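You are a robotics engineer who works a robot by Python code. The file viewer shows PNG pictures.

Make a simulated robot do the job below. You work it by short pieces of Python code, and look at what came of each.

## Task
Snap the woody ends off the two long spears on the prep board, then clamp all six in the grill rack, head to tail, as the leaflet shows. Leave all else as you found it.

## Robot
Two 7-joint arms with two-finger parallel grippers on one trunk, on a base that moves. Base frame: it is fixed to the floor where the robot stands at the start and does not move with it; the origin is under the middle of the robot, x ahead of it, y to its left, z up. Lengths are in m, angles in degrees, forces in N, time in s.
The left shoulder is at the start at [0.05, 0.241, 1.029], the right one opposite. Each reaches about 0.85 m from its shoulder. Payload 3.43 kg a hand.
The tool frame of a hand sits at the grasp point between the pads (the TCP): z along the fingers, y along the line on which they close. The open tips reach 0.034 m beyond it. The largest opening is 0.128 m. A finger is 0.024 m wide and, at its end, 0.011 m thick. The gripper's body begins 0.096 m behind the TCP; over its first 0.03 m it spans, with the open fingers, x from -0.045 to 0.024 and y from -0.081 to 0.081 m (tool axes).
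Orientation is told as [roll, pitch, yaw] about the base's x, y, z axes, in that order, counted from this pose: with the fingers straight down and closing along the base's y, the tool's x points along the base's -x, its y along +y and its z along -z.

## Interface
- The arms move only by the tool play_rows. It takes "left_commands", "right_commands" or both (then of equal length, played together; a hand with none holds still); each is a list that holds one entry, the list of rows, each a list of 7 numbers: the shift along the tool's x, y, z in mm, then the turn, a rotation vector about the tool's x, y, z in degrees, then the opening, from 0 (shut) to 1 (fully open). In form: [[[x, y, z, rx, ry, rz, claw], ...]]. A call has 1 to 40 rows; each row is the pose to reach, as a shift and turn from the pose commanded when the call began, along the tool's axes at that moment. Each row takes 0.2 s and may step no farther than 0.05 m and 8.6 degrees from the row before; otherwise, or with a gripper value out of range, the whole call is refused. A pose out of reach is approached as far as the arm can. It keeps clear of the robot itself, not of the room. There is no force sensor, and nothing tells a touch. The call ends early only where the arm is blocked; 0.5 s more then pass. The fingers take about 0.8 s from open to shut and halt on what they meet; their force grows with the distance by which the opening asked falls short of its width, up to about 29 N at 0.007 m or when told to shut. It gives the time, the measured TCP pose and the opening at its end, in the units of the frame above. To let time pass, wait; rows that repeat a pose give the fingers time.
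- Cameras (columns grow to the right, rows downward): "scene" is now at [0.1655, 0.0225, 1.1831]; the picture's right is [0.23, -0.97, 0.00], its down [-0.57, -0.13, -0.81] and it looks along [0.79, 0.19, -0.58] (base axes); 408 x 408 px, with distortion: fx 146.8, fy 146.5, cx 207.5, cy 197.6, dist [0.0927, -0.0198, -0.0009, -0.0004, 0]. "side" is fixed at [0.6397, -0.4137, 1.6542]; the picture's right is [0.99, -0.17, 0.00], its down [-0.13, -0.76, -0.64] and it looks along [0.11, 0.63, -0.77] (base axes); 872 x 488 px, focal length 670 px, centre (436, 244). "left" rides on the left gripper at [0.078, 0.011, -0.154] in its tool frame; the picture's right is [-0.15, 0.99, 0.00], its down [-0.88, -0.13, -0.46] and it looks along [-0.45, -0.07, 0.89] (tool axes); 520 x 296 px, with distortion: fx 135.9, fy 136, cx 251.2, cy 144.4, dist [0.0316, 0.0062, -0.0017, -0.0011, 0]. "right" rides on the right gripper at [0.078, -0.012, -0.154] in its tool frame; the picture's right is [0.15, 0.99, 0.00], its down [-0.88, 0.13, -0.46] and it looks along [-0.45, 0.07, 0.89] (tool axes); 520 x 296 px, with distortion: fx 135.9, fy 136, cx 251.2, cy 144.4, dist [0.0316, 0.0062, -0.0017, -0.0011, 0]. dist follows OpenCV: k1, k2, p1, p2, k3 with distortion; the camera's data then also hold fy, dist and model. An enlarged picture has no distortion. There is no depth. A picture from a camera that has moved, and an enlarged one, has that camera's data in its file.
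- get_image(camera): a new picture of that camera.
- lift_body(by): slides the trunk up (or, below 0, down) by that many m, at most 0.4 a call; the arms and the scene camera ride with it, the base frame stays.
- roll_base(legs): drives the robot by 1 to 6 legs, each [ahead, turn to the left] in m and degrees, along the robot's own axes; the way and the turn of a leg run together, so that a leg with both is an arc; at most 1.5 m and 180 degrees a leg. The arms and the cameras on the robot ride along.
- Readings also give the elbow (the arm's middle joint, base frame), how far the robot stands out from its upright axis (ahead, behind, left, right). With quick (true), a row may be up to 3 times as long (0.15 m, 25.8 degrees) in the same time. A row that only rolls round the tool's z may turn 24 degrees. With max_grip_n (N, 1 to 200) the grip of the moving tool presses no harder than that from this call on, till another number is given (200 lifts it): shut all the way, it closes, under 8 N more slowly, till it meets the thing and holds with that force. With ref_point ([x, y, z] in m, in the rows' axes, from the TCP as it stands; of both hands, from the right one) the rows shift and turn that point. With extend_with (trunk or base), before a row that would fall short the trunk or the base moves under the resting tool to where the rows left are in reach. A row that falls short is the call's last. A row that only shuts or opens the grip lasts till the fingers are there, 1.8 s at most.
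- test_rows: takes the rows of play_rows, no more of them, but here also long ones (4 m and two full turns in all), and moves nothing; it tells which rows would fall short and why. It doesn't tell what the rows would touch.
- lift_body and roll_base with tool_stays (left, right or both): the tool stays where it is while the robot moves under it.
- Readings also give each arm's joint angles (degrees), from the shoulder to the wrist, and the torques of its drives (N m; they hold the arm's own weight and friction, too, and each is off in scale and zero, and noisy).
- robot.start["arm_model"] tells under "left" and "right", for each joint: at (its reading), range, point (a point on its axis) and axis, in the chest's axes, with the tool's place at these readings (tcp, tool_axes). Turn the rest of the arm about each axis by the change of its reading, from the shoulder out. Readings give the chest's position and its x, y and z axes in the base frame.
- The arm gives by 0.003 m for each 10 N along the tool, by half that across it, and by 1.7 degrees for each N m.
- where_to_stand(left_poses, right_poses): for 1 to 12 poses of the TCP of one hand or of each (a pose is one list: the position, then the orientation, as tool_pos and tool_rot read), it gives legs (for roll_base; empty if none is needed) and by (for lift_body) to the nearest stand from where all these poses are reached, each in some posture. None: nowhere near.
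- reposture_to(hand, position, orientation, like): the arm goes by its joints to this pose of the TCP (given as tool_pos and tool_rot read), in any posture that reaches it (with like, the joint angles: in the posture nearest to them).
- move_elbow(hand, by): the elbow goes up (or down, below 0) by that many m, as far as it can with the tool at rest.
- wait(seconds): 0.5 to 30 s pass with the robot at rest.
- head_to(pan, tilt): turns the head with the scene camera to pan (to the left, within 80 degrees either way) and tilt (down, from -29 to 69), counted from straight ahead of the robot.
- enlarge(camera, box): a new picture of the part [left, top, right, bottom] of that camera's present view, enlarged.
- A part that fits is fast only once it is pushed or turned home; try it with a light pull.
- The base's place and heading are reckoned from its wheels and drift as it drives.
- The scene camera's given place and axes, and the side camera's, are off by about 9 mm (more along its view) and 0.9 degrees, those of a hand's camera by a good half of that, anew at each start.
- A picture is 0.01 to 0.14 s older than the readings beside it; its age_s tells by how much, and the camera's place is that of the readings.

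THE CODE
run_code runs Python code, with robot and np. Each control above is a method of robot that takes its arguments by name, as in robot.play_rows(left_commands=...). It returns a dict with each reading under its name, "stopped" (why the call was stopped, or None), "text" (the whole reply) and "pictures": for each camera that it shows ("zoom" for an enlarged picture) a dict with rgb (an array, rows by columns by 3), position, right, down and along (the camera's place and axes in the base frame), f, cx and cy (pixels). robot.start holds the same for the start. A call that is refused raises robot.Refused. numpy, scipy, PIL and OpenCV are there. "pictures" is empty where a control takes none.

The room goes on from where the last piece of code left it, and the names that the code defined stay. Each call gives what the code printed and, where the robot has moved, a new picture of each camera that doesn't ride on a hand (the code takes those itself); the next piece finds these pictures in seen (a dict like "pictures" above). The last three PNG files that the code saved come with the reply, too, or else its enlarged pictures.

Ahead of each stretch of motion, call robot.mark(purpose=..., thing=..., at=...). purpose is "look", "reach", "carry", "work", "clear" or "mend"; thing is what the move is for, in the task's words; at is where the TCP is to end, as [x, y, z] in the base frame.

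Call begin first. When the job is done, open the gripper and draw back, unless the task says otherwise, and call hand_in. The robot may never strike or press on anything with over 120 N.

Request:
begin()

```text
The code runs in /workdir/runs/start0.
time_s: 0.0
left_tool_pos: [0.3364, 0.2858, 1.0338]
left_tool_rot: [0.1, 0.0, 0.2]
left_opening: 0.128
left_joint angles: [-8.5, 131.4, 36.2, 111.6, 136.6, -93.2, 39.9]
left_joint torques: [6.2, 6.02, 4.65, -3.92, -0.03, -0.03, -0.02]
left_elbow: [0.0968, 0.4641, 1.241]
right_tool_pos: [0.4364, -0.0639, 1.0851]
right_tool_rot: [0.0, 0.1, 0.0]
right_opening: 0.1278
right_joint angles: [120.1, 14.8, -78.8, 72.7, -65.5, 115.2, -113.6]
right_joint torques: [12.74, 0.66, 4.79, -2.35, 0.15, -0.05, -0.03]
right_elbow: [0.3109, -0.3016, 1.1846]
trunk travel left (down, up): [-0.2, 0.201]
robot x, y, heading: [-0.0007, 0.0032, 0.1]
stands out: [0.481, 0.28, 0.541, 0.369]
chest position: [0.0002, 0.0002, 1.0279]
chest axes: [[1.0, 0.0, 0.0], [0.0, 1.0, 0.0], [0.0, 0.0, 1.0]]
head pan, tilt: [13.3, 35.5]
at 0 s; pictures: scene, side
```

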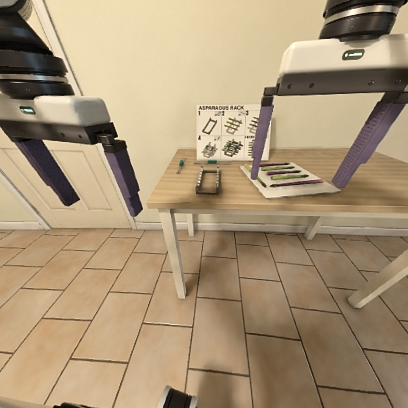

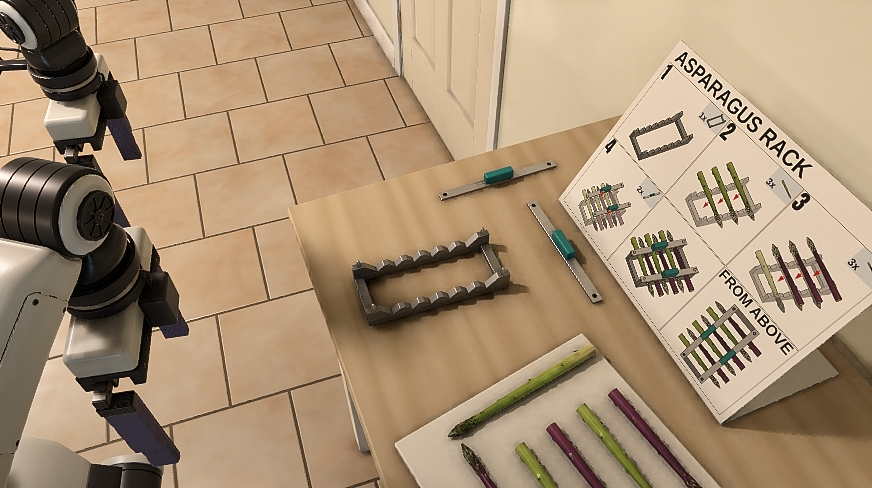

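```python
from PIL import Image
import json
print({k:(v if k not in('pictures','text') else None) for k,v in robot.start.items()})
for k,p in robot.start['pictures'].items():
    print(k,{a:b for a,b in p.items() if a!='rgb'})
def save(p,name,scale=1):
    im=Image.fromarray(np.asarray(p['rgb']).astype('uint8'))
    if scale!=1: im=im.resize((int(im.width*scale),int(im.height*scale)),Image.LANCZOS)
    im.save(name); return name
r=robot.enlarge(camera='side',box=[550,30,872,430]); save(r['pictures']['zoom'],'a.png'); print(r['text'])
r=robot.enlarge(camera='scene',box=[185,95,285,175]); save(r['pictures']['zoom'],'b.png')
r=robot.enlarge(camera='scene',box=[160,130,350,220]); save(r['pictures']['zoom'],'c.png')
```

```text
{'stopped': None, 'text': None, 'time_s': 0.0, 'left_tool_pos': [0.3364, 0.2858, 1.0338], 'left_tool_rot': [0.1, 0.0, 0.2], 'left_opening': 0.128, 'left_joint angles': [-8.5, 131.4, 36.2, 111.6, 136.6, -93.2, 39.9], 'left_joint torques': [6.2, 6.02, 4.65, -3.92, -0.03, -0.03, -0.02], 'left_elbow': [0.0968, 0.4641, 1.241], 'right_tool_pos': [0.4364, -0.0639, 1.0851], 'right_tool_rot': [0.0, 0.1, 0.0], 'right_opening': 0.1278, 'right_joint angles': [120.1, 14.8, -78.8, 72.7, -65.5, 115.2, -113.6], 'right_joint torques': [12.74, 0.66, 4.79, -2.35, 0.15, -0.05, -0.03], 'right_elbow': [0.3109, -0.3016, 1.1846], 'trunk travel left (down, up)': [-0.2, 0.201], 'robot x, y, heading': [-0.0007, 0.0032, 0.1], 'stands out': [0.481, 0.28, 0.541, 0.369], 'chest position': [0.0002, 0.0002, 1.0279], 'chest axes': [[1.0, 0.0, 0.0], [0.0, 1.0, 0.0], [0.0, 0.0, 1.0]], 'head pan, tilt': [13.3, 35.5], 'pictures': None, 'arm_model': {'left': {'at': [-8.49, 131.38, 36.21, 111.6, 136.56, -93.21, 39.89], 'range': [[-66.0, 170.0], [-23.0, 147.0], [-147.0, 147.0], [2.0, 144.0],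 [-164.0, 164.0], [-115.0, 115.0], [-172.0, 172.0]], 'point': [[0.05, 0.1767, 0.0], [0.05, 0.2411, 0.0], [0.0591, 0.3109, 0.0608], [0.0975, 0.4659, 0.2091], [0.1793, 0.4156, 0.229], [0.3358, 0.2852, 0.2405], [0.3358, 0.2852, 0.1855]], 'axis': [[0.0, -1.0, 0.0], [0.989, 0.0, -0.1476], [-0.0976, -0.7503, -0.6538], [0.495, 0.5334, -0.686], [-0.7669, 0.6393, -0.0563], [-0.6403, -0.7681, -0.0008], [-0.0008, -0.0004, 1.0]], 'slides': [False, False, False, False, False, False, False], 'tcp': [0.3359, 0.2853, 0.0045], 'tool_axes': [[-1.0, -0.0013, -0.0008], [-0.0013, 1.0, 0.0004], [0.0008, 0.0004, -1.0]]}, 'right': {'at': [120.12, 14.85, -78.78, 72.68, -65.49, 115.16, -113.64], 'range': [[-66.0, 170.0], [-23.0, 147.0], [-147.0, 147.0], [2.0, 144.0], [-164.0, 164.0], [-115.0, 115.0], [-172.0, 172.0]], 'point': [[0.05, -0.1768, 0.0], [0.05, -0.2412, 0.0], [0.1278, -0.265, 0.0451], [0.3116, -0.3016, 0.1563], [0.3617, -0.2326, 0.2046], [0.4358, -0.0635, 0.2914], [0.4358, -0.0635, 0.2364]], 'axis': [[0.0, -1.0, 0.0], [0.5019, 0.0, -0.8649], [0.8361, -0.2562, 0.4851], [-0.5354, -0.188, 0.8234], [0.3633, 0.8289, 0.4255], [-0.9159, 0.4014, 0.0], [0.0002, 0.0003, -1.0]], 'slides': [False, False, False, False, False, False, False], 'tcp': [0.4358, -0.0634, 0.0554], 'tool_axes': [[-1.0, 0.0004, -0.0002], [0.0004, 1.0, 0.0003], [0.0002, 0.0003, -1.0]]}}}
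scene {'position': array([0.1655, 0.0225, 1.1831]), 'right': array([ 0.2296, -0.9733,  0.    ]), 'down': array([-0.5651, -0.1333, -0.8142]), 'along': array([ 0.7924,  0.1869, -0.5806]), 'f': 146.8, 'cx': 207.5, 'cy': 197.6, 'fy': 146.5, 'dist': array([ 0.0927, -0.0198, -0.0009, -0.0004,  0.    ]), 'model': 'radial', 'age_s': 0.043}
right {'position': array([ 0.3577, -0.0751,  1.2381]), 'right': array([-1.457e-01,  9.893e-01, -3.000e-04]), 'down': array([0.8807, 0.1298, 0.4555]), 'along': array([ 0.4507,  0.066 , -0.8902]), 'f': 135.9, 'cx': 251.2, 'cy': 144.4, 'fy': 136.0, 'dist': array([ 0.0316,  0.0062, -0.0017, -0.0011,  0.    ]), 'model': 'radial', 'age_s': 0.029}
left {'position': array([0.2573, 0.2958, 1.1871]), 'right': array([ 1.459e-01,  9.893e-01, -6.000e-04]), 'down': array([ 0.8809, -0.1297,  0.4552]), 'along': array([ 0.4503, -0.067 , -0.8904]), 'f': 135.9, 'cx': 251.2, 'cy': 144.4, 'fy': 136.0, 'dist': array([ 0.0316,  0.0062, -0.0017, -0.0011,  0.    ]), 'model': 'radial', 'age_s': 0.032}
side {'position': array([ 0.6397, -0.4137,  1.6542]), 'right': array([ 0.9856, -0.1692,  0.    ]), 'down': array([-0.1304, -0.7592, -0.6376]), 'along': array([ 0.1079,  0.6284, -0.7703]), 'f': 670.4, 'cx': 436.0, 'cy': 244.0, 'age_s': 0.067}
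1.22 times; it has an f, cx and cy of its own
at 0 s; pictures: a.png, b.png, c.png
```

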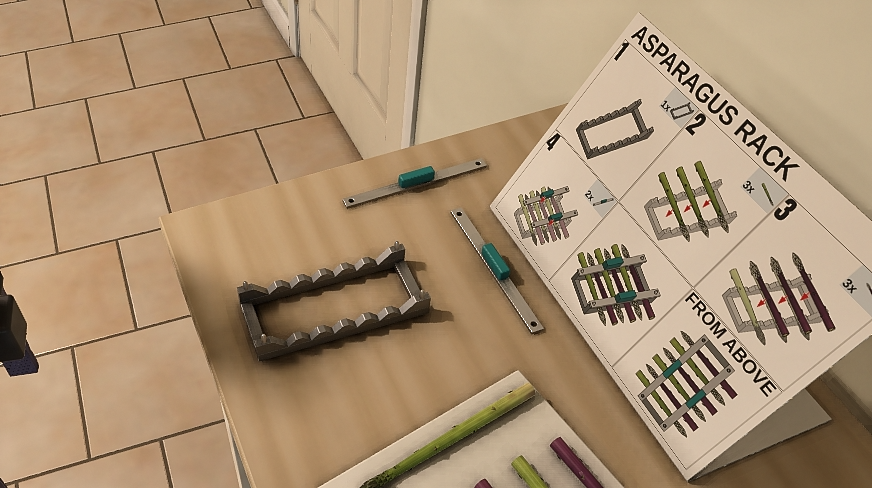

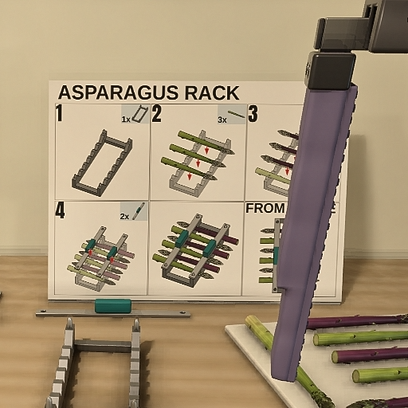

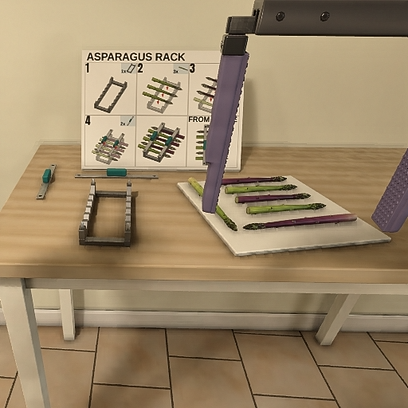

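```python
r=robot.enlarge(camera='side',box=[660,110,872,230]); save(r['pictures']['zoom'],'a.png'); print(r['text'])
r=robot.enlarge(camera='side',box=[660,215,872,335]); save(r['pictures']['zoom'],'b.png')
r=robot.enlarge(camera='side',box=[640,295,820,395]); save(r['pictures']['zoom'],'c.png')
```

```text
4.07 times; it has an f, cx and cy of its own
at 0 s; pictures: a.png, b.png, c.png
```

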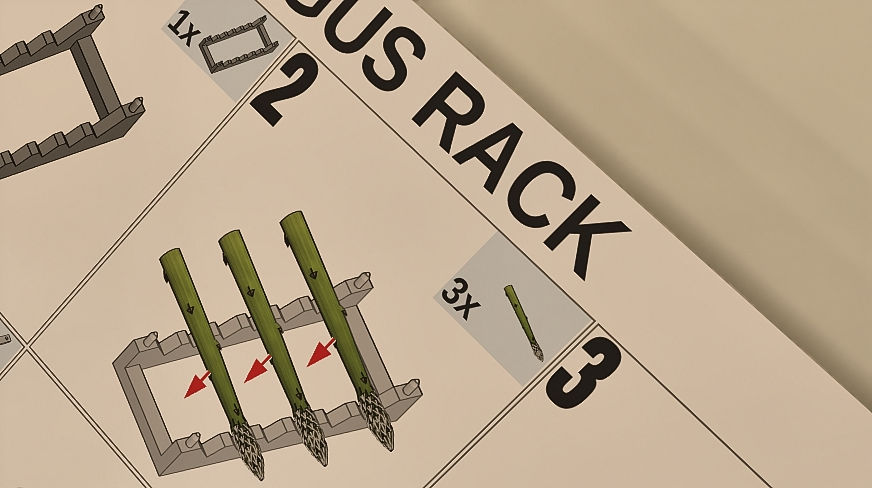

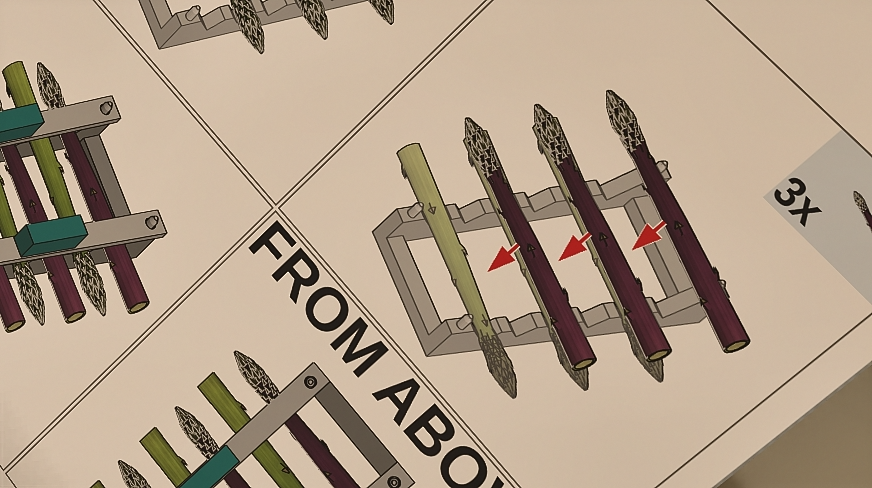

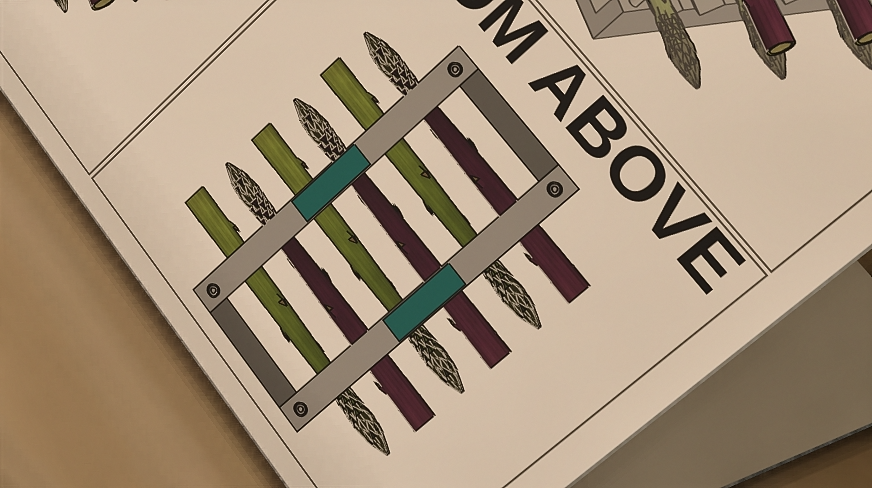

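```python
r=robot.enlarge(camera='side',box=[560,170,760,300]); save(r['pictures']['zoom'],'a.png'); print(r['text'])
r=robot.enlarge(camera='side',box=[335,215,545,335]); save(r['pictures']['zoom'],'b.png')
r=robot.enlarge(camera='side',box=[380,320,740,488]); save(r['pictures']['zoom'],'c.png')
```

```text
3.75 times; it has an f, cx and cy of its own
at 0 s; pictures: a.png, b.png, c.png
```

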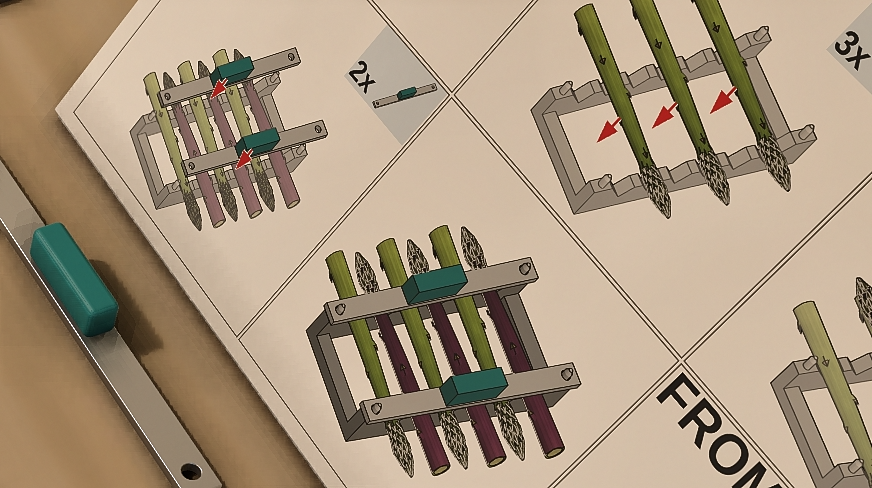

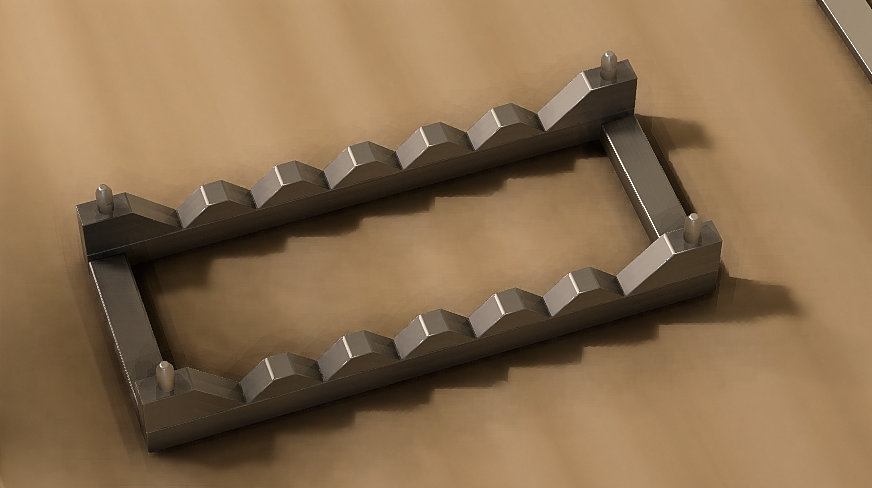

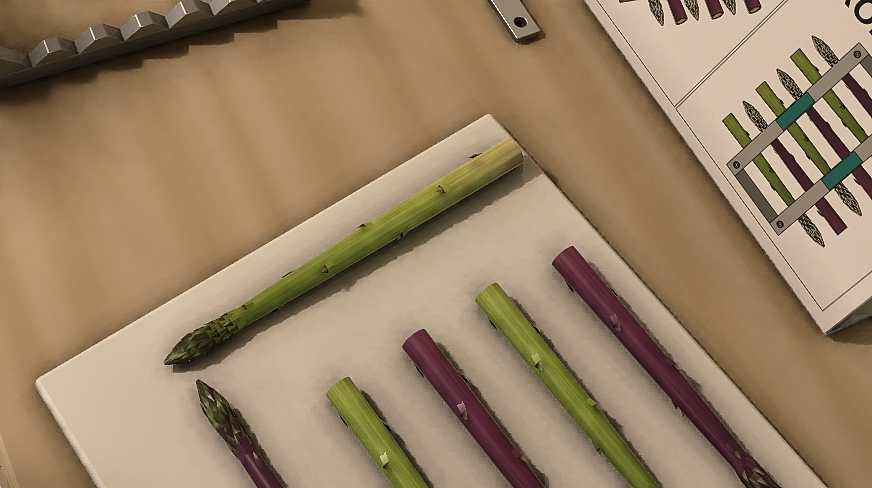

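```python
Z={}
r=robot.enlarge(camera='scene',box=[240,150,340,210]); Z['s_board']=r['pictures']['zoom']; save(Z['s_board'],'a.png',2); print({a:b for a,b in Z['s_board'].items() if a!='rgb'})
r=robot.enlarge(camera='scene',box=[170,145,240,205]); Z['s_rack']=r['pictures']['zoom']; save(Z['s_rack'],'b.png',2); print({a:b for a,b in Z['s_rack'].items() if a!='rgb'})
r=robot.get_image(camera='right'); save(r['pictures']['right'],'c.png',2)
```

```text
{'position': array([0.1655, 0.0225, 1.1831]), 'right': array([ 0.2296, -0.9733,  0.    ]), 'down': array([-0.5651, -0.1333, -0.8142]), 'along': array([ 0.7924,  0.1869, -0.5806]), 'f': 641.8, 'cx': -140.3, 'cy': 279.6, 'age_s': 0.043}
{'position': array([0.1655, 0.0225, 1.1831]), 'right': array([ 0.2296, -0.9733,  0.    ]), 'down': array([-0.5651, -0.1333, -0.8142]), 'along': array([ 0.7924,  0.1869, -0.5806]), 'f': 860.2, 'cx': 218.2, 'cy': 334.6, 'age_s': 0.043}
at 0 s; pictures: a.png, b.png, c.png
```

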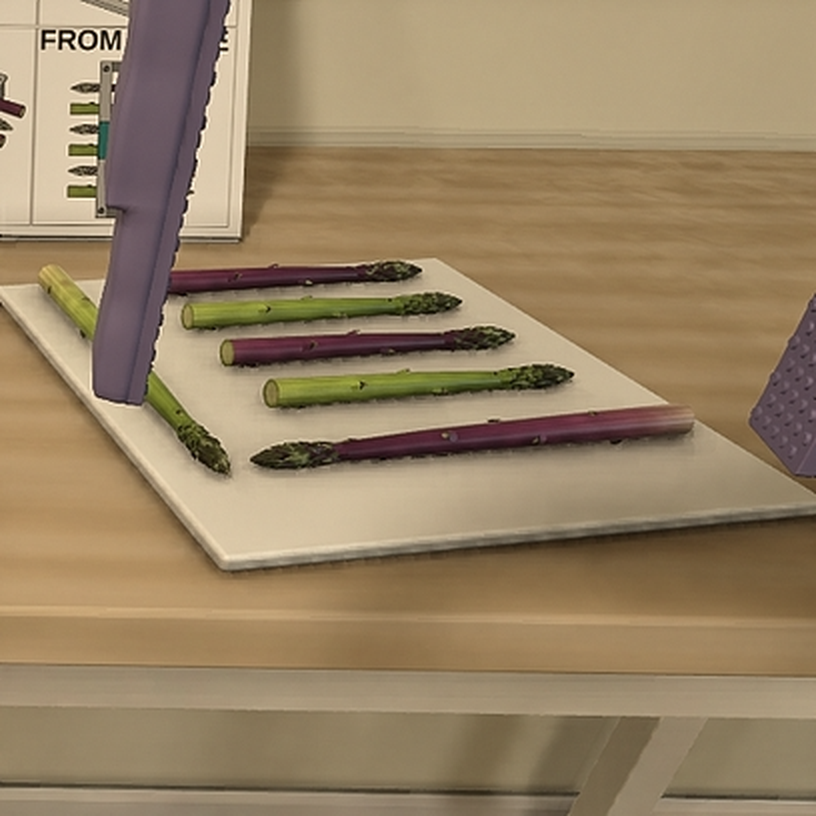

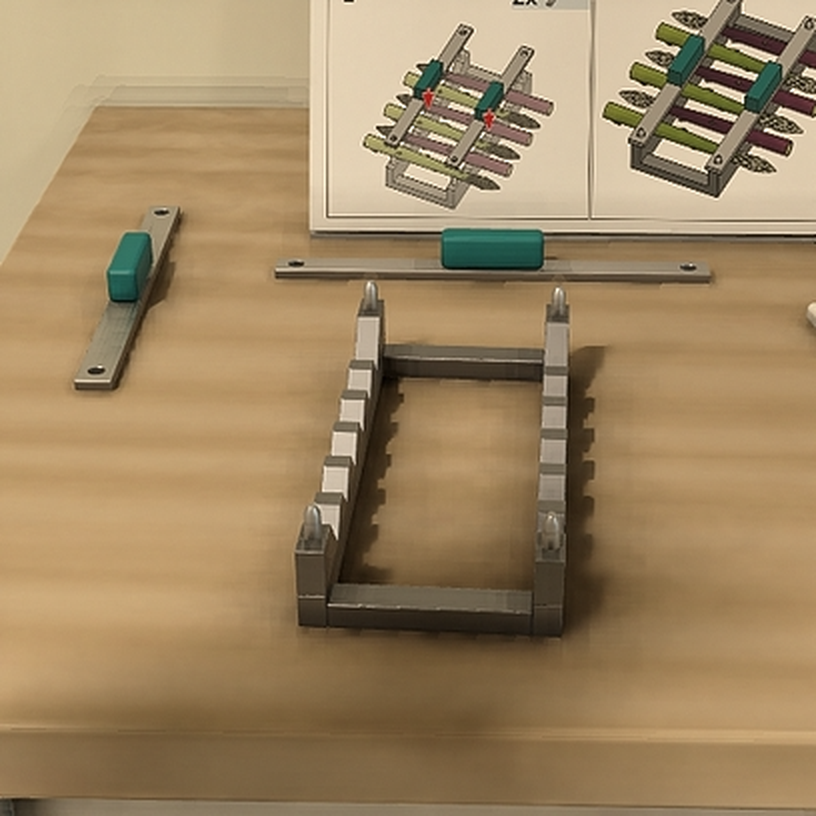

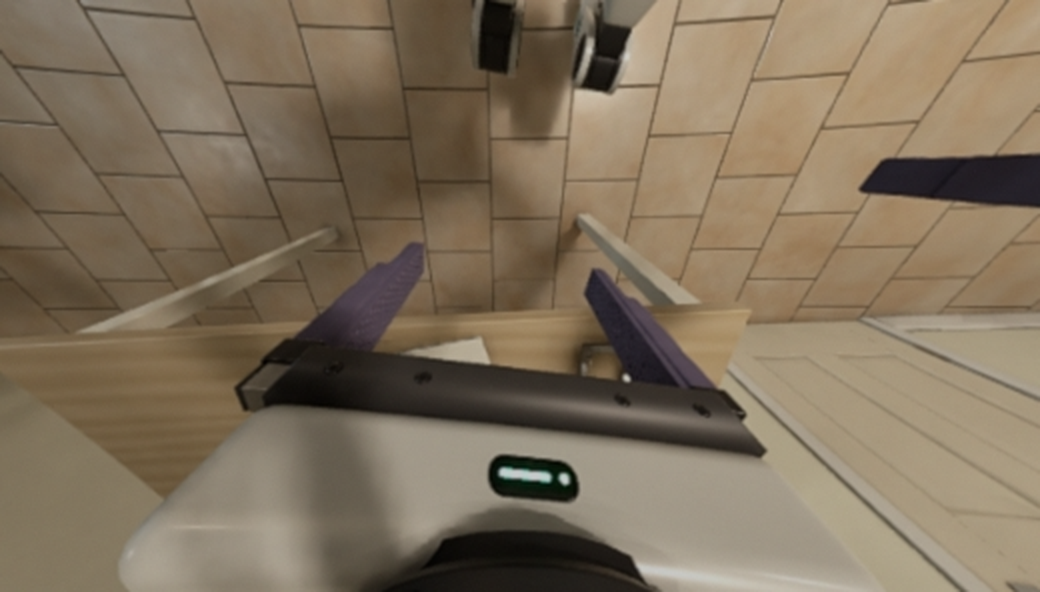

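```python
import cv2
from scipy.spatial.transform import Rotation as Rot
np.set_printoptions(precision=4,suppress=True,linewidth=150)
def ray(p,u,v):
    fy=p.get('fy',p['f'])
    if 'dist' in p and p['dist'] is not None:
        K=np.array([[p['f'],0,p['cx']],[0,fy,p['cy']],[0,0,1.]])
        xy=cv2.undistortPointsIter(np.array([[[u,v]]],float),K,np.array(p['dist'],float),None,None,(3,100,1e-9))[0,0]
    else: xy=np.array([(u-p['cx'])/p['f'],(v-p['cy'])/fy])
    d=xy[0]*np.array(p['right'])+xy[1]*np.array(p['down'])+np.array(p['along'])
    return np.array(p['position'],float),d/np.linalg.norm(d)
def proj(p,X):
    X=np.array(X,float)-p['position']
    c=np.array([X@p['right'],X@p['down'],X@p['along']])
    fy=p.get('fy',p['f'])
    if 'dist' in p and p['dist'] is not None:
        K=np.array([[p['f'],0,p['cx']],[0,fy,p['cy']],[0,0,1.]])
        return cv2.projectPoints(c[None],np.zeros(3),np.zeros(3),K,np.array(p['dist'],float))[0][0,0]
    return np.array([p['f']*c[0]/c[2]+p['cx'],fy*c[1]/c[2]+p['cy']])
def tri(*rays):
    A=np.zeros((3,3));b=np.zeros(3)
    for o,d in rays:
        M=np.eye(3)-np.outer(d,d);A+=M;b+=M@o
    X=np.linalg.solve(A,b)
    return X,[float(np.linalg.norm(np.cross(X-o,d))) for o,d in rays]
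def onz(p,u,v,z):
    o,d=ray(p,u,v); return o+d*(z-o[2])/d[2]
Z['d_rack']=robot.enlarge(camera='side',box=[335,215,545,335])['pictures']['zoom']
Z['d_board']=robot.enlarge(camera='side',box=[380,320,740,488])['pictures']['zoom']
Z['d_bars']=robot.enlarge(camera='side',box=[400,150,680,310])['pictures']['zoom']
save(Z['d_bars'],'a.png')
for n,a,b in [('NL',(313,507),(103,186)),('NR',(551,513),(165,363)),('FL',(371,282),(609,53)),('FR',(559,288),(693,215)),('baseNR',(562,635),(150,451))]:
    print(n,tri(ray(Z['s_rack'],a[0]/2,a[1]/2),ray(Z['d_rack'],*b)))
for n,a,b in [('boardNL',(225,560),(37,381)),('gtip',(229,473),(165,362)),('ptip',(251,460),(198,380)),('g1 butt',(270,393),(340,386)),('p1 butt',(227,352),(414,338)),('g2 butt',(187,316),(488,292)),('gl butt',(48,272),(518,152))]:
    print(n,tri(ray(Z['s_board'],a[0]/2,a[1]/2),ray(Z['d_board'],*b)))
```

```text
NL (array([0.6296, 0.1777, 0.9054]), [0.006115580852009871, 0.006115580852010004])
NR (array([0.6423, 0.1011, 0.9055]), [0.005288672919298335, 0.005288672919298421])
FL (array([0.8166, 0.2088, 0.9035]), [0.006525438380517471, 0.006525438380517577])
FR (array([0.8292, 0.1319, 0.903 ]), [0.006459313730635927, 0.006459313730635947])
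baseNR (array([0.6333, 0.0942, 0.865 ]), [0.005279354457122044, 0.005279354457122036])
boardNL (array([ 0.6455, -0.0807,  0.8696]), [0.003994572407013664, 0.003994572407013686])
gtip (array([ 0.7097, -0.0854,  0.8756]), [0.005054695604689729, 0.005054695604689639])
ptip (array([ 0.7245, -0.0968,  0.8752]), [0.004621715018225008, 0.004621715018224835])
g1 butt (array([ 0.7934, -0.1123,  0.8763]), [0.0045505592542256, 0.004550559254225553])
p1 butt (array([ 0.8364, -0.0946,  0.8768]), [0.004896925629176035, 0.00489692562917593])
g2 butt (array([ 0.8813, -0.0767,  0.8758]), [0.005166897719705876, 0.005166897719705988])
gl butt (array([0.9232, 0.0008, 0.8769]), [0.0041886218182403704, 0.0041886218182403765])
at 0 s; pictures: a.png
```

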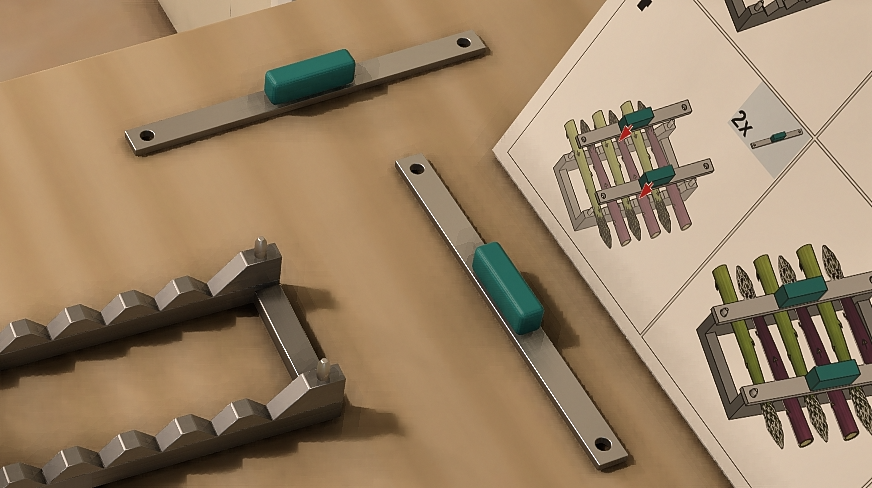

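```python
S0=robot.start['pictures']
for n,a,b in [('barA near hole',(95,370),(147,135)),('barA far hole',(161,212),(463,42)),('barB left hole',(295,263),(417,169)),('barB right hole',(688,267),(603,444)),('leaflet BL',(310,232),(495,150))]:
    print(n,tri(ray(Z['s_rack'],a[0]/2,a[1]/2),ray(Z['d_bars'],*b)))
zt=0.863
print('table corner NL',tri(ray(S0['scene'],147,203),ray(S0['side'],289,208)))
print('leaflet TL',tri(ray(S0['scene'],197,103),ray(S0['side'],681,41)))
print('leaflet BR',tri(ray(Z['s_board'],242/2,238/2),ray(S0['side'],720,424)))
for n,a in [('edge',(383,487)),('edge',(289,208)),('edge far',(615,117))]: print(n,onz(S0['side'],*a,zt))
for n,a in [('edge',(0,612)),('edge',(815,618)),('back',(400,150)),('boardNL',(225,560)),('boardNR',(830,500)),('boardFR',(435,259)),('boardFL',(0,287))]: print(n,onz(Z['s_board'],a[0]/2,a[1]/2,zt+0.005*('board' in n)))
for n,a,b in [('pl',(251,460),(692,419)),('g1',(574,374),(270,393)),('p1',(516,336),(227,352)),('g2',(462,301),(187,316)),('p2',(423,269),(150,283)),('gl',(229,473),(48,272))]:
    A=onz(Z['s_board'],a[0]/2,a[1]/2,0.877);B=onz(Z['s_board'],b[0]/2,b[1]/2,0.877); print(n,'tip',A,'butt',B,np.linalg.norm(A-B),np.degrees(np.arctan2(*(A-B)[[1,0]])))
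r=robot.get_image(camera='right');p=r['pictures']['right']
for uv in [(248,36),(298,46),(167,118),(291,110)]: print(uv,onz(p,*uv,0.0),onz(p,*uv,0.05))
r=robot.get_image(camera='left');save(r['pictures']['left'],'a.png',2)
save(S0['scene'],'b.png',2.5)
```

```text
barA near hole (array([0.7817, 0.3208, 0.8672]), [0.006018279219867297, 0.0060182792198672855])
barA far hole (array([0.9667, 0.3618, 0.8656]), [0.00670493868102421, 0.006704938681024226])
barB left hole (array([0.9165, 0.274 , 0.8657]), [0.00611454665899671, 0.006114546658996737])
barB right hole (array([0.9563, 0.0897, 0.8649]), [0.006036206588683251, 0.006036206588683164])
leaflet BL (array([0.9609, 0.2804, 0.8644]), [0.0068671716399827856, 0.006867171639982804])
table corner NL (array([0.5311, 0.3387, 0.8595]), [0.007355472094797098, 0.007355472094797036])
leaflet TL (array([1.1008, 0.3054, 1.1267]), [0.005186825741087824, 0.005186825741087607])
leaflet BR (array([ 1.0484, -0.1233,  0.8629]), [0.006218595117763756, 0.006218595117763831])
edge [ 0.626  -0.1241  0.863 ]
edge [0.5309 0.3455 0.863 ]
edge far [1.1218 0.4719 0.863 ]
edge [0.5926 0.0062 0.863 ]
edge [ 0.6641 -0.3142  0.863 ]
back [ 1.2566 -0.2633  0.863 ]
boardNL [ 0.644  -0.0841  0.868 ]
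boardNR [ 0.7557 -0.3541  0.868 ]
boardFR [ 1.0155 -0.2396  0.868 ]
boardFL [0.9089 0.0244 0.868 ]
pl tip [ 0.7161 -0.0992  0.877 ] butt [ 0.8056 -0.3112  0.877 ] 0.23008055138204953 112.88406686886063
g1 tip [ 0.8442 -0.2696  0.877 ] butt [ 0.7865 -0.1149  0.877 ] 0.1650167719175511 -69.55946553525688
p1 tip [ 0.8858 -0.2522  0.877 ] butt [ 0.8295 -0.0978  0.877 ] 0.16435583551071148 -69.96597780144363
g2 tip [ 0.9284 -0.2341  0.877 ] butt [ 0.8714 -0.0797  0.877 ] 0.16454081529048434 -69.69997255273309
p2 tip [ 0.973  -0.2218  0.877 ] butt [ 0.9138 -0.0613  0.877 ] 0.171123216915148 -69.75589954684939
gl tip [ 0.7018 -0.0884  0.877 ] butt [ 0.9166 -0.0024  0.877 ] 0.23131442553704132 -158.17746308968643
(248, 36) [ 0.1282 -0.1318  0.    ] [ 0.1375 -0.1295  0.05  ]
(298, 46) [0.1327 0.2395 0.    ] [0.1418 0.2268 0.05  ]
(167, 118) [ 0.829 -0.787  0.   ] [ 0.81   -0.7583  0.05  ]
(291, 110) [0.5879 0.3214 0.    ] [0.5786 0.3054 0.05  ]
at 0 s; pictures: a.png, b.png
```

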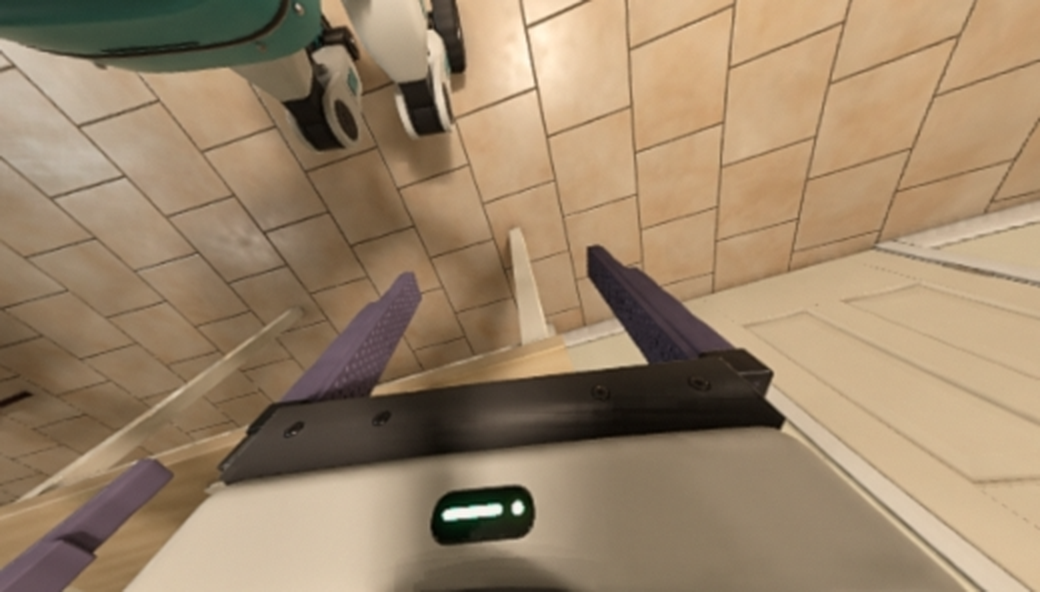

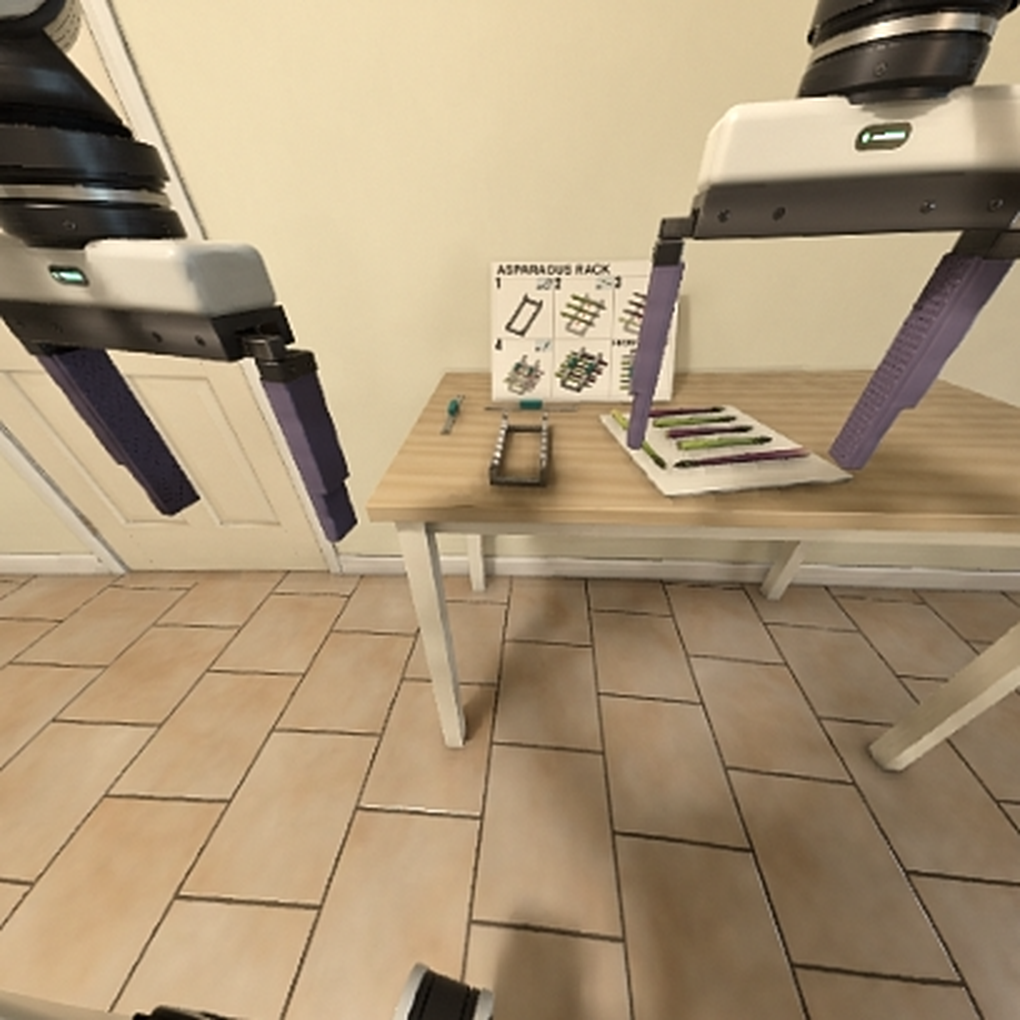

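```python
pL=robot.get_image(camera='left')['pictures']['left']
for uv in [(2,26),(30,32),(60,35),(100,34),(130,31),(155,22),(161,5)]:
    o,d=ray(pL,*uv); print(uv,d,[np.round(o+d*(z-o[2])/d[2],3) for z in (1.0,0.86,0.7)])
for uv in [(160,74),(213,68),(228,35)]: print(uv,onz(pL,*uv,0.08))
r=robot.enlarge(camera='left',box=[0,0,260,148]);save(r['pictures']['zoom'],'a.png',2)
L=[[0.874,0.341,0.905,0,0,12],[0.936,0.182,0.905,0,0,-78],[0.73,0.155,0.93,0,0,9],[0.75,-0.18,0.9,0,-25,-67]]
R=[[0.943,-0.14,0.90,0,0,-70],[0.80,0.166,0.92,0,0,-80],[0.80,0.166,0.92,0,0,100],[0.66,0.143,0.92,0,0,-80],[0.81,-0.045,0.90,0,0,22]]
try:
    r=robot.where_to_stand(left_poses=L,right_poses=R);print(r['text'])
except Exception as e: print(e)
r=robot.enlarge(camera='side',box=[510,330,630,400]);save(r['pictures']['zoom'],'b.png')
r=robot.enlarge(camera='side',box=[0,150,330,488]);save(r['pictures']['zoom'],'c.png')
```

```text
(2, 26) [-0.2173 -0.7612 -0.611 ] [array([0.191, 0.063, 1.   ]), array([ 0.141, -0.112,  0.86 ]), array([ 0.084, -0.311,  0.7  ])]
(30, 32) [-0.2112 -0.7357 -0.6435] [array([0.196, 0.082, 1.   ]), array([ 0.15 , -0.078,  0.86 ]), array([ 0.097, -0.261,  0.7  ])]
(60, 35) [-0.2116 -0.6948 -0.6873] [array([0.2  , 0.107, 1.   ]), array([ 0.157, -0.035,  0.86 ]), array([ 0.107, -0.197,  0.7  ])]
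(100, 34) [-0.2245 -0.6113 -0.7589] [array([0.202, 0.145, 1.   ]), array([0.161, 0.032, 0.86 ]), array([ 0.113, -0.097,  0.7  ])]
(130, 31) [-0.2395 -0.5231 -0.8179] [array([0.203, 0.176, 1.   ]), array([0.162, 0.087, 0.86 ]), array([ 0.115, -0.016,  0.7  ])]
(155, 22) [-0.2713 -0.4207 -0.8657] [array([0.199, 0.205, 1.   ]), array([0.155, 0.137, 0.86 ]), array([0.105, 0.059, 0.7  ])]
(161, 5) [-0.3231 -0.3678 -0.872 ] [array([0.188, 0.217, 1.   ]), array([0.136, 0.158, 0.86 ]), array([0.077, 0.09 , 0.7  ])]
(160, 74) [ 0.1705 -0.3447  0.08  ]
(213, 68) [0.1828 0.0352 0.08  ]
(228, 35) [0.0231 0.1809 0.08  ]
legs: [[0.0, -9.5], [0.4562, 0.0], [0.0, 24.5]]
by: 0.1
at 0 s; pictures: scene, side, a.png, b.png, c.png
```

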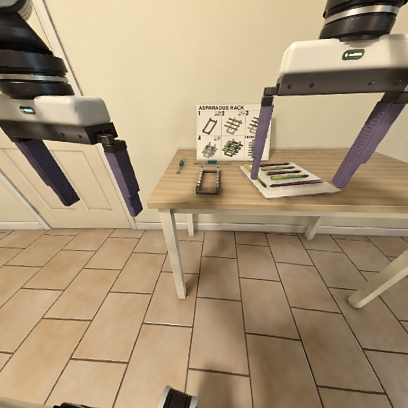

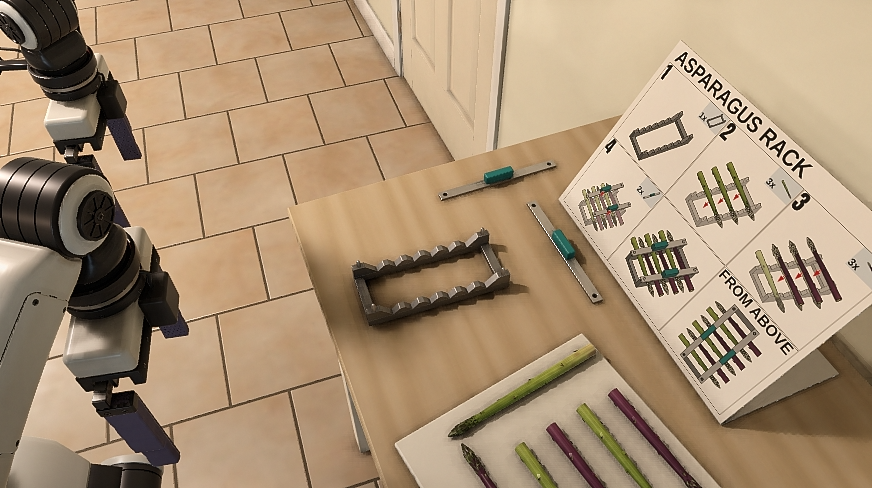

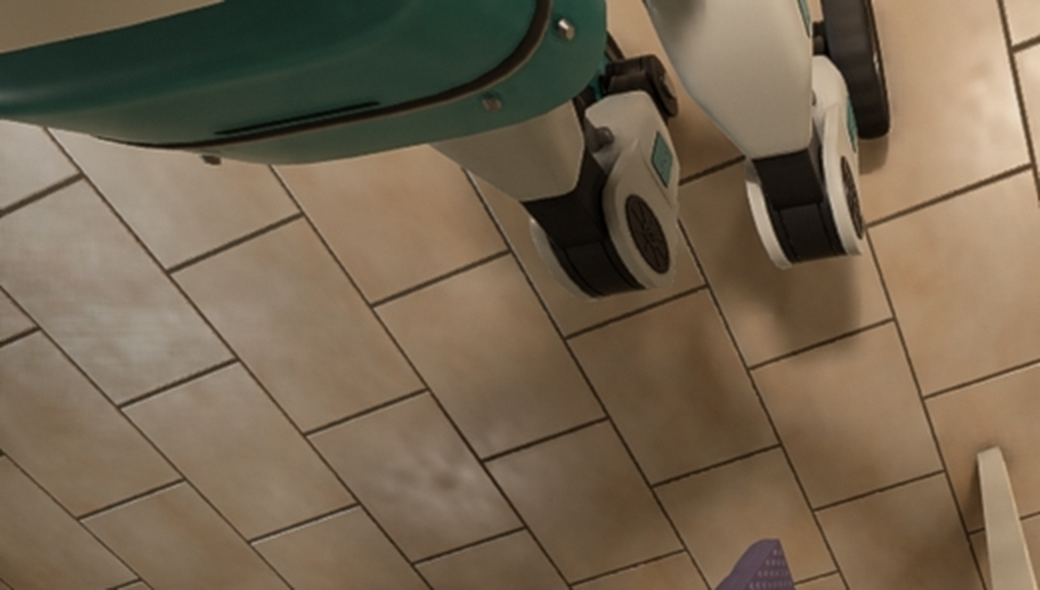

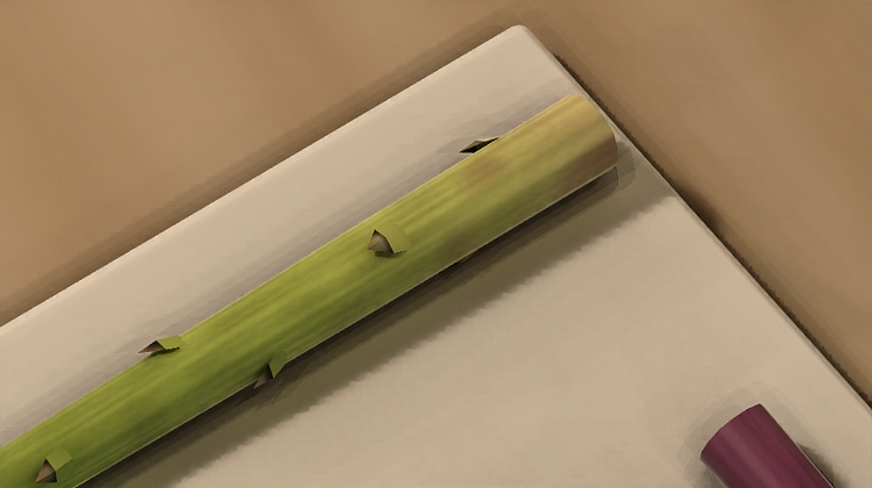

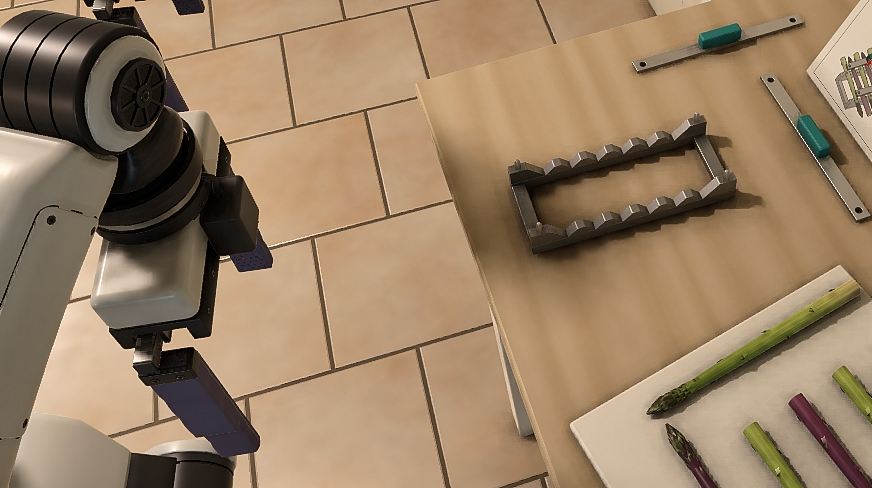

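```python
from scipy.optimize import least_squares
AM=robot.start['arm_model']
R0=np.diag([-1.,1,-1])
def Rrpy(rpy): return Rot.from_euler('xyz',rpy,degrees=True).as_matrix()@R0
def rpyR(R): return Rot.from_matrix(R@R0.T).as_euler('xyz',degrees=True)
def fk(h,q,full=False):
    m=AM[h];R=np.eye(3);t=np.zeros(3);pts=[]
    for i in range(7):
        a=np.array(m['axis'][i]);a=a/np.linalg.norm(a);p=np.array(m['point'][i])
        pts.append(R@p+t)
        Ri=Rot.from_rotvec(a*np.radians(q[i]-m['at'][i])).as_matrix()
        t=t+R@(p-Ri@p);R=R@Ri
    P=R@np.array(m['tcp'])+t; A=R@np.array(m['tool_axes']).T
    return (P,A,pts) if full else (P,A)
for h in AM:
    m=AM[h];pt=np.array(m['point']);print(h,np.linalg.norm(pt[3]-pt[1]),np.linalg.norm(pt[5]-pt[3]),np.linalg.norm(np.array(m['tcp'])-pt[5]))
def ik(h,P,Rm,q0,w=0.002):
    rg=np.array(AM[h]['range']);mid=rg.mean(1);half=(rg[:,1]-rg[:,0])/2
    def f(q):
        p,A=fk(h,q)
        return np.r_[(p-P)*100,Rot.from_matrix(A@Rm.T).as_rotvec()*20,w*(q-q0)/10,0.02*((q-mid)/half)**4]
    s=least_squares(f,np.clip(q0,rg[:,0]+3,rg[:,1]-3),bounds=(rg[:,0]+2,rg[:,1]-2),max_nfev=60)
    p,A=fk(h,s.x);return s.x,np.linalg.norm(p-P),np.degrees(np.linalg.norm(Rot.from_matrix(A@Rm.T).as_rotvec()))
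def tochest(st,P,Rm):
    Rb=Rot.from_euler('z',st[2],degrees=True).as_matrix()
    return Rb.T@(np.array(P)-[st[0],st[1],st[3]]),Rb.T@Rm
for st in [(0.39,-0.0,12,1.13),(0.40,-0.03,12,1.13),(0.38,0.02,12,1.13)]:
    print(st)
    for h,ps in (('left',L),('right',R)):
        for p in ps:
            P,Rm=tochest(st,p[:3],Rrpy(p[3:]))
            w=P-Rm[:,2]*0.236; d=np.linalg.norm(w-np.array(AM[h]['point'][1]))
            q,e,ea=ik(h,P,Rm,np.array(AM[h]['at']))
            print(h,p,'wristdist %.3f'%d,np.round(q),'%.4f %.1f'%(e,ea))
```

```text
left 0.3106671852642309 0.3007080644079902 0.23600004237287753
right 0.31066446529978287 0.300614803361378 0.23600002118643973
(0.39, -0.0, 12, 1.13)
left [0.874, 0.341, 0.905, 0, 0, 12] wristdist 0.495 [-64. 145.  51.  85. 114. -68.  38.] 0.0087 2.8
left [0.936, 0.182, 0.905, 0, 0, -78] wristdist 0.551 [-64. 145.  58.  98. 108. -52. -35.] 0.0751 20.2
left [0.73, 0.155, 0.93, 0, 0, 9] wristdist 0.355 [-64. 145.  70. 122. 106. -70.  78.] 0.0170 5.4
left [0.75, -0.18, 0.9, 0, -25, -67] wristdist 0.465 [-64. 145.  64. 134.  84. -20.  24.] 0.2107 24.4
right [0.943, -0.14, 0.9, 0, 0, -70] wristdist 0.462 [  97.   45. -100.   89.  -85.   86.  -54.] 0.0000 0.0
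right [0.8, 0.166, 0.92, 0, 0, -80] wristdist 0.501 [ 101.   -2. -100.   78.  -77.   83.  -10.] 0.0000 0.0
right [0.8, 0.166, 0.92, 0, 0, 100] wristdist 0.501 [  98.    1.  -94.   90.  -90.   85. -170.] 0.0204 11.6
right [0.66, 0.143, 0.92, 0, 0, -80] wristdist 0.407 [107.  -3. -98. 104. -76.  78.  16.] 0.0000 0.0
right [0.81, -0.045, 0.9, 0, 0, 22] wristdist 0.368 [  98.   38.  -98.  113.  -85.   84. -115.] 0.0000 0.0
(0.4, -0.03, 12, 1.13)
left [0.874, 0.341, 0.905, 0, 0, 12] wristdist 0.491 [-64. 145.  49.  81. 116. -70.  33.] 0.0003 0.1
left [0.936, 0.182, 0.905, 0, 0, -78] wristdist 0.538 [-64. 145.  57.  96. 109. -55. -37.] 0.0608 17.0
left [0.73, 0.155, 0.93, 0, 0, 9] wristdist 0.339 [-64. 145.  69. 121. 106. -74.  77.] 0.0034 1.1
left [0.75, -0.18, 0.9, 0, -25, -67] wristdist 0.436 [-64. 145.  64. 135.  84. -21.  24.] 0.1839 22.6
right [0.943, -0.14, 0.9, 0, 0, -70] wristdist 0.459 [  98.   41. -100.   90.  -84.   85.  -50.] 0.0000 0.0
right [0.8, 0.166, 0.92, 0, 0, -80] wristdist 0.519 [101.  -8. -99.  71. -77.  84. -10.] 0.0000 0.0
right [0.8, 0.166, 0.92, 0, 0, 100] wristdist 0.519 [  97.   -4.  -94.   85.  -90.   85. -170.] 0.0204 11.5
right [0.66, 0.143, 0.92, 0, 0, -80] wristdist 0.431 [106.  -8. -97.  98. -75.  79.  16.] 0.0000 0.0
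right [0.81, -0.045, 0.9, 0, 0, 22] wristdist 0.376 [  98.   32.  -98.  112.  -85.   84. -111.] 0.0000 0.0
(0.38, 0.02, 12, 1.13)
left [0.874, 0.341, 0.905, 0, 0, 12] wristdist 0.501 [-64. 145.  53.  87. 113. -66.  41.] 0.0162 5.1
left [0.936, 0.182, 0.905, 0, 0, -78] wristdist 0.564 [-64. 145.  58. 100. 107. -49. -34.] 0.0869 22.6
left [0.73, 0.155, 0.93, 0, 0, 9] wristdist 0.370 [-64. 145.  70. 122. 105. -67.  78.] 0.0270 8.5
left [0.75, -0.18, 0.9, 0, -25, -67] wristdist 0.486 [-64. 145.  64. 134.  84. -19.  24.] 0.2295 25.5
right [0.943, -0.14, 0.9, 0, 0, -70] wristdist 0.469 [  97.   46. -100.   87.  -85.   86.  -58.] 0.0000 0.0
right [0.8, 0.166, 0.92, 0, 0, -80] wristdist 0.492 [ 102.    2. -100.   80.  -77.   83.  -11.] 0.0000 0.0
right [0.8, 0.166, 0.92, 0, 0, 100] wristdist 0.492 [  98.    4.  -95.   93.  -90.   84. -170.] 0.0213 12.2
right [0.66, 0.143, 0.92, 0, 0, -80] wristdist 0.394 [107.   1. -99. 107. -76.  77.  15.] 0.0000 0.0
right [0.81, -0.045, 0.9, 0, 0, 22] wristdist 0.368 [  98.   41.  -98.  114.  -86.   85. -118.] 0.0000 0.0
at 0 s; pictures: none, as the robot has not moved
```

```python
SH={}
def shot(name,cam,box=None,sv=None,scale=1):
    if box is None:
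        r=robot.get_image(camera=cam);p=dict(r['pictures'][cam])
    else:
        r=robot.enlarge(camera=cam,box=[int(round(b)) for b in box]);p=dict(r['pictures']['zoom'])
    p['cam']=cam;p['st']={k:v for k,v in r.items() if k not in('pictures','text')}
    p['scale']=scale
    SH[name]=p
    if sv: save(p,sv,scale)
    return p
p=shot('s0_rf1','scene',[220,125,290,195],'a.png',2);print(p['st'])
p=shot('s0_rf2','scene',[305,135,375,205],'b.png',2)
p=shot('s0_lf','scene',[50,150,150,230],'c.png',2)
```

```text
{'stopped': None, '5.95 times; it has an f, cx and cy of its own': ''}
at 0 s; pictures: a.png, b.png, c.png
```

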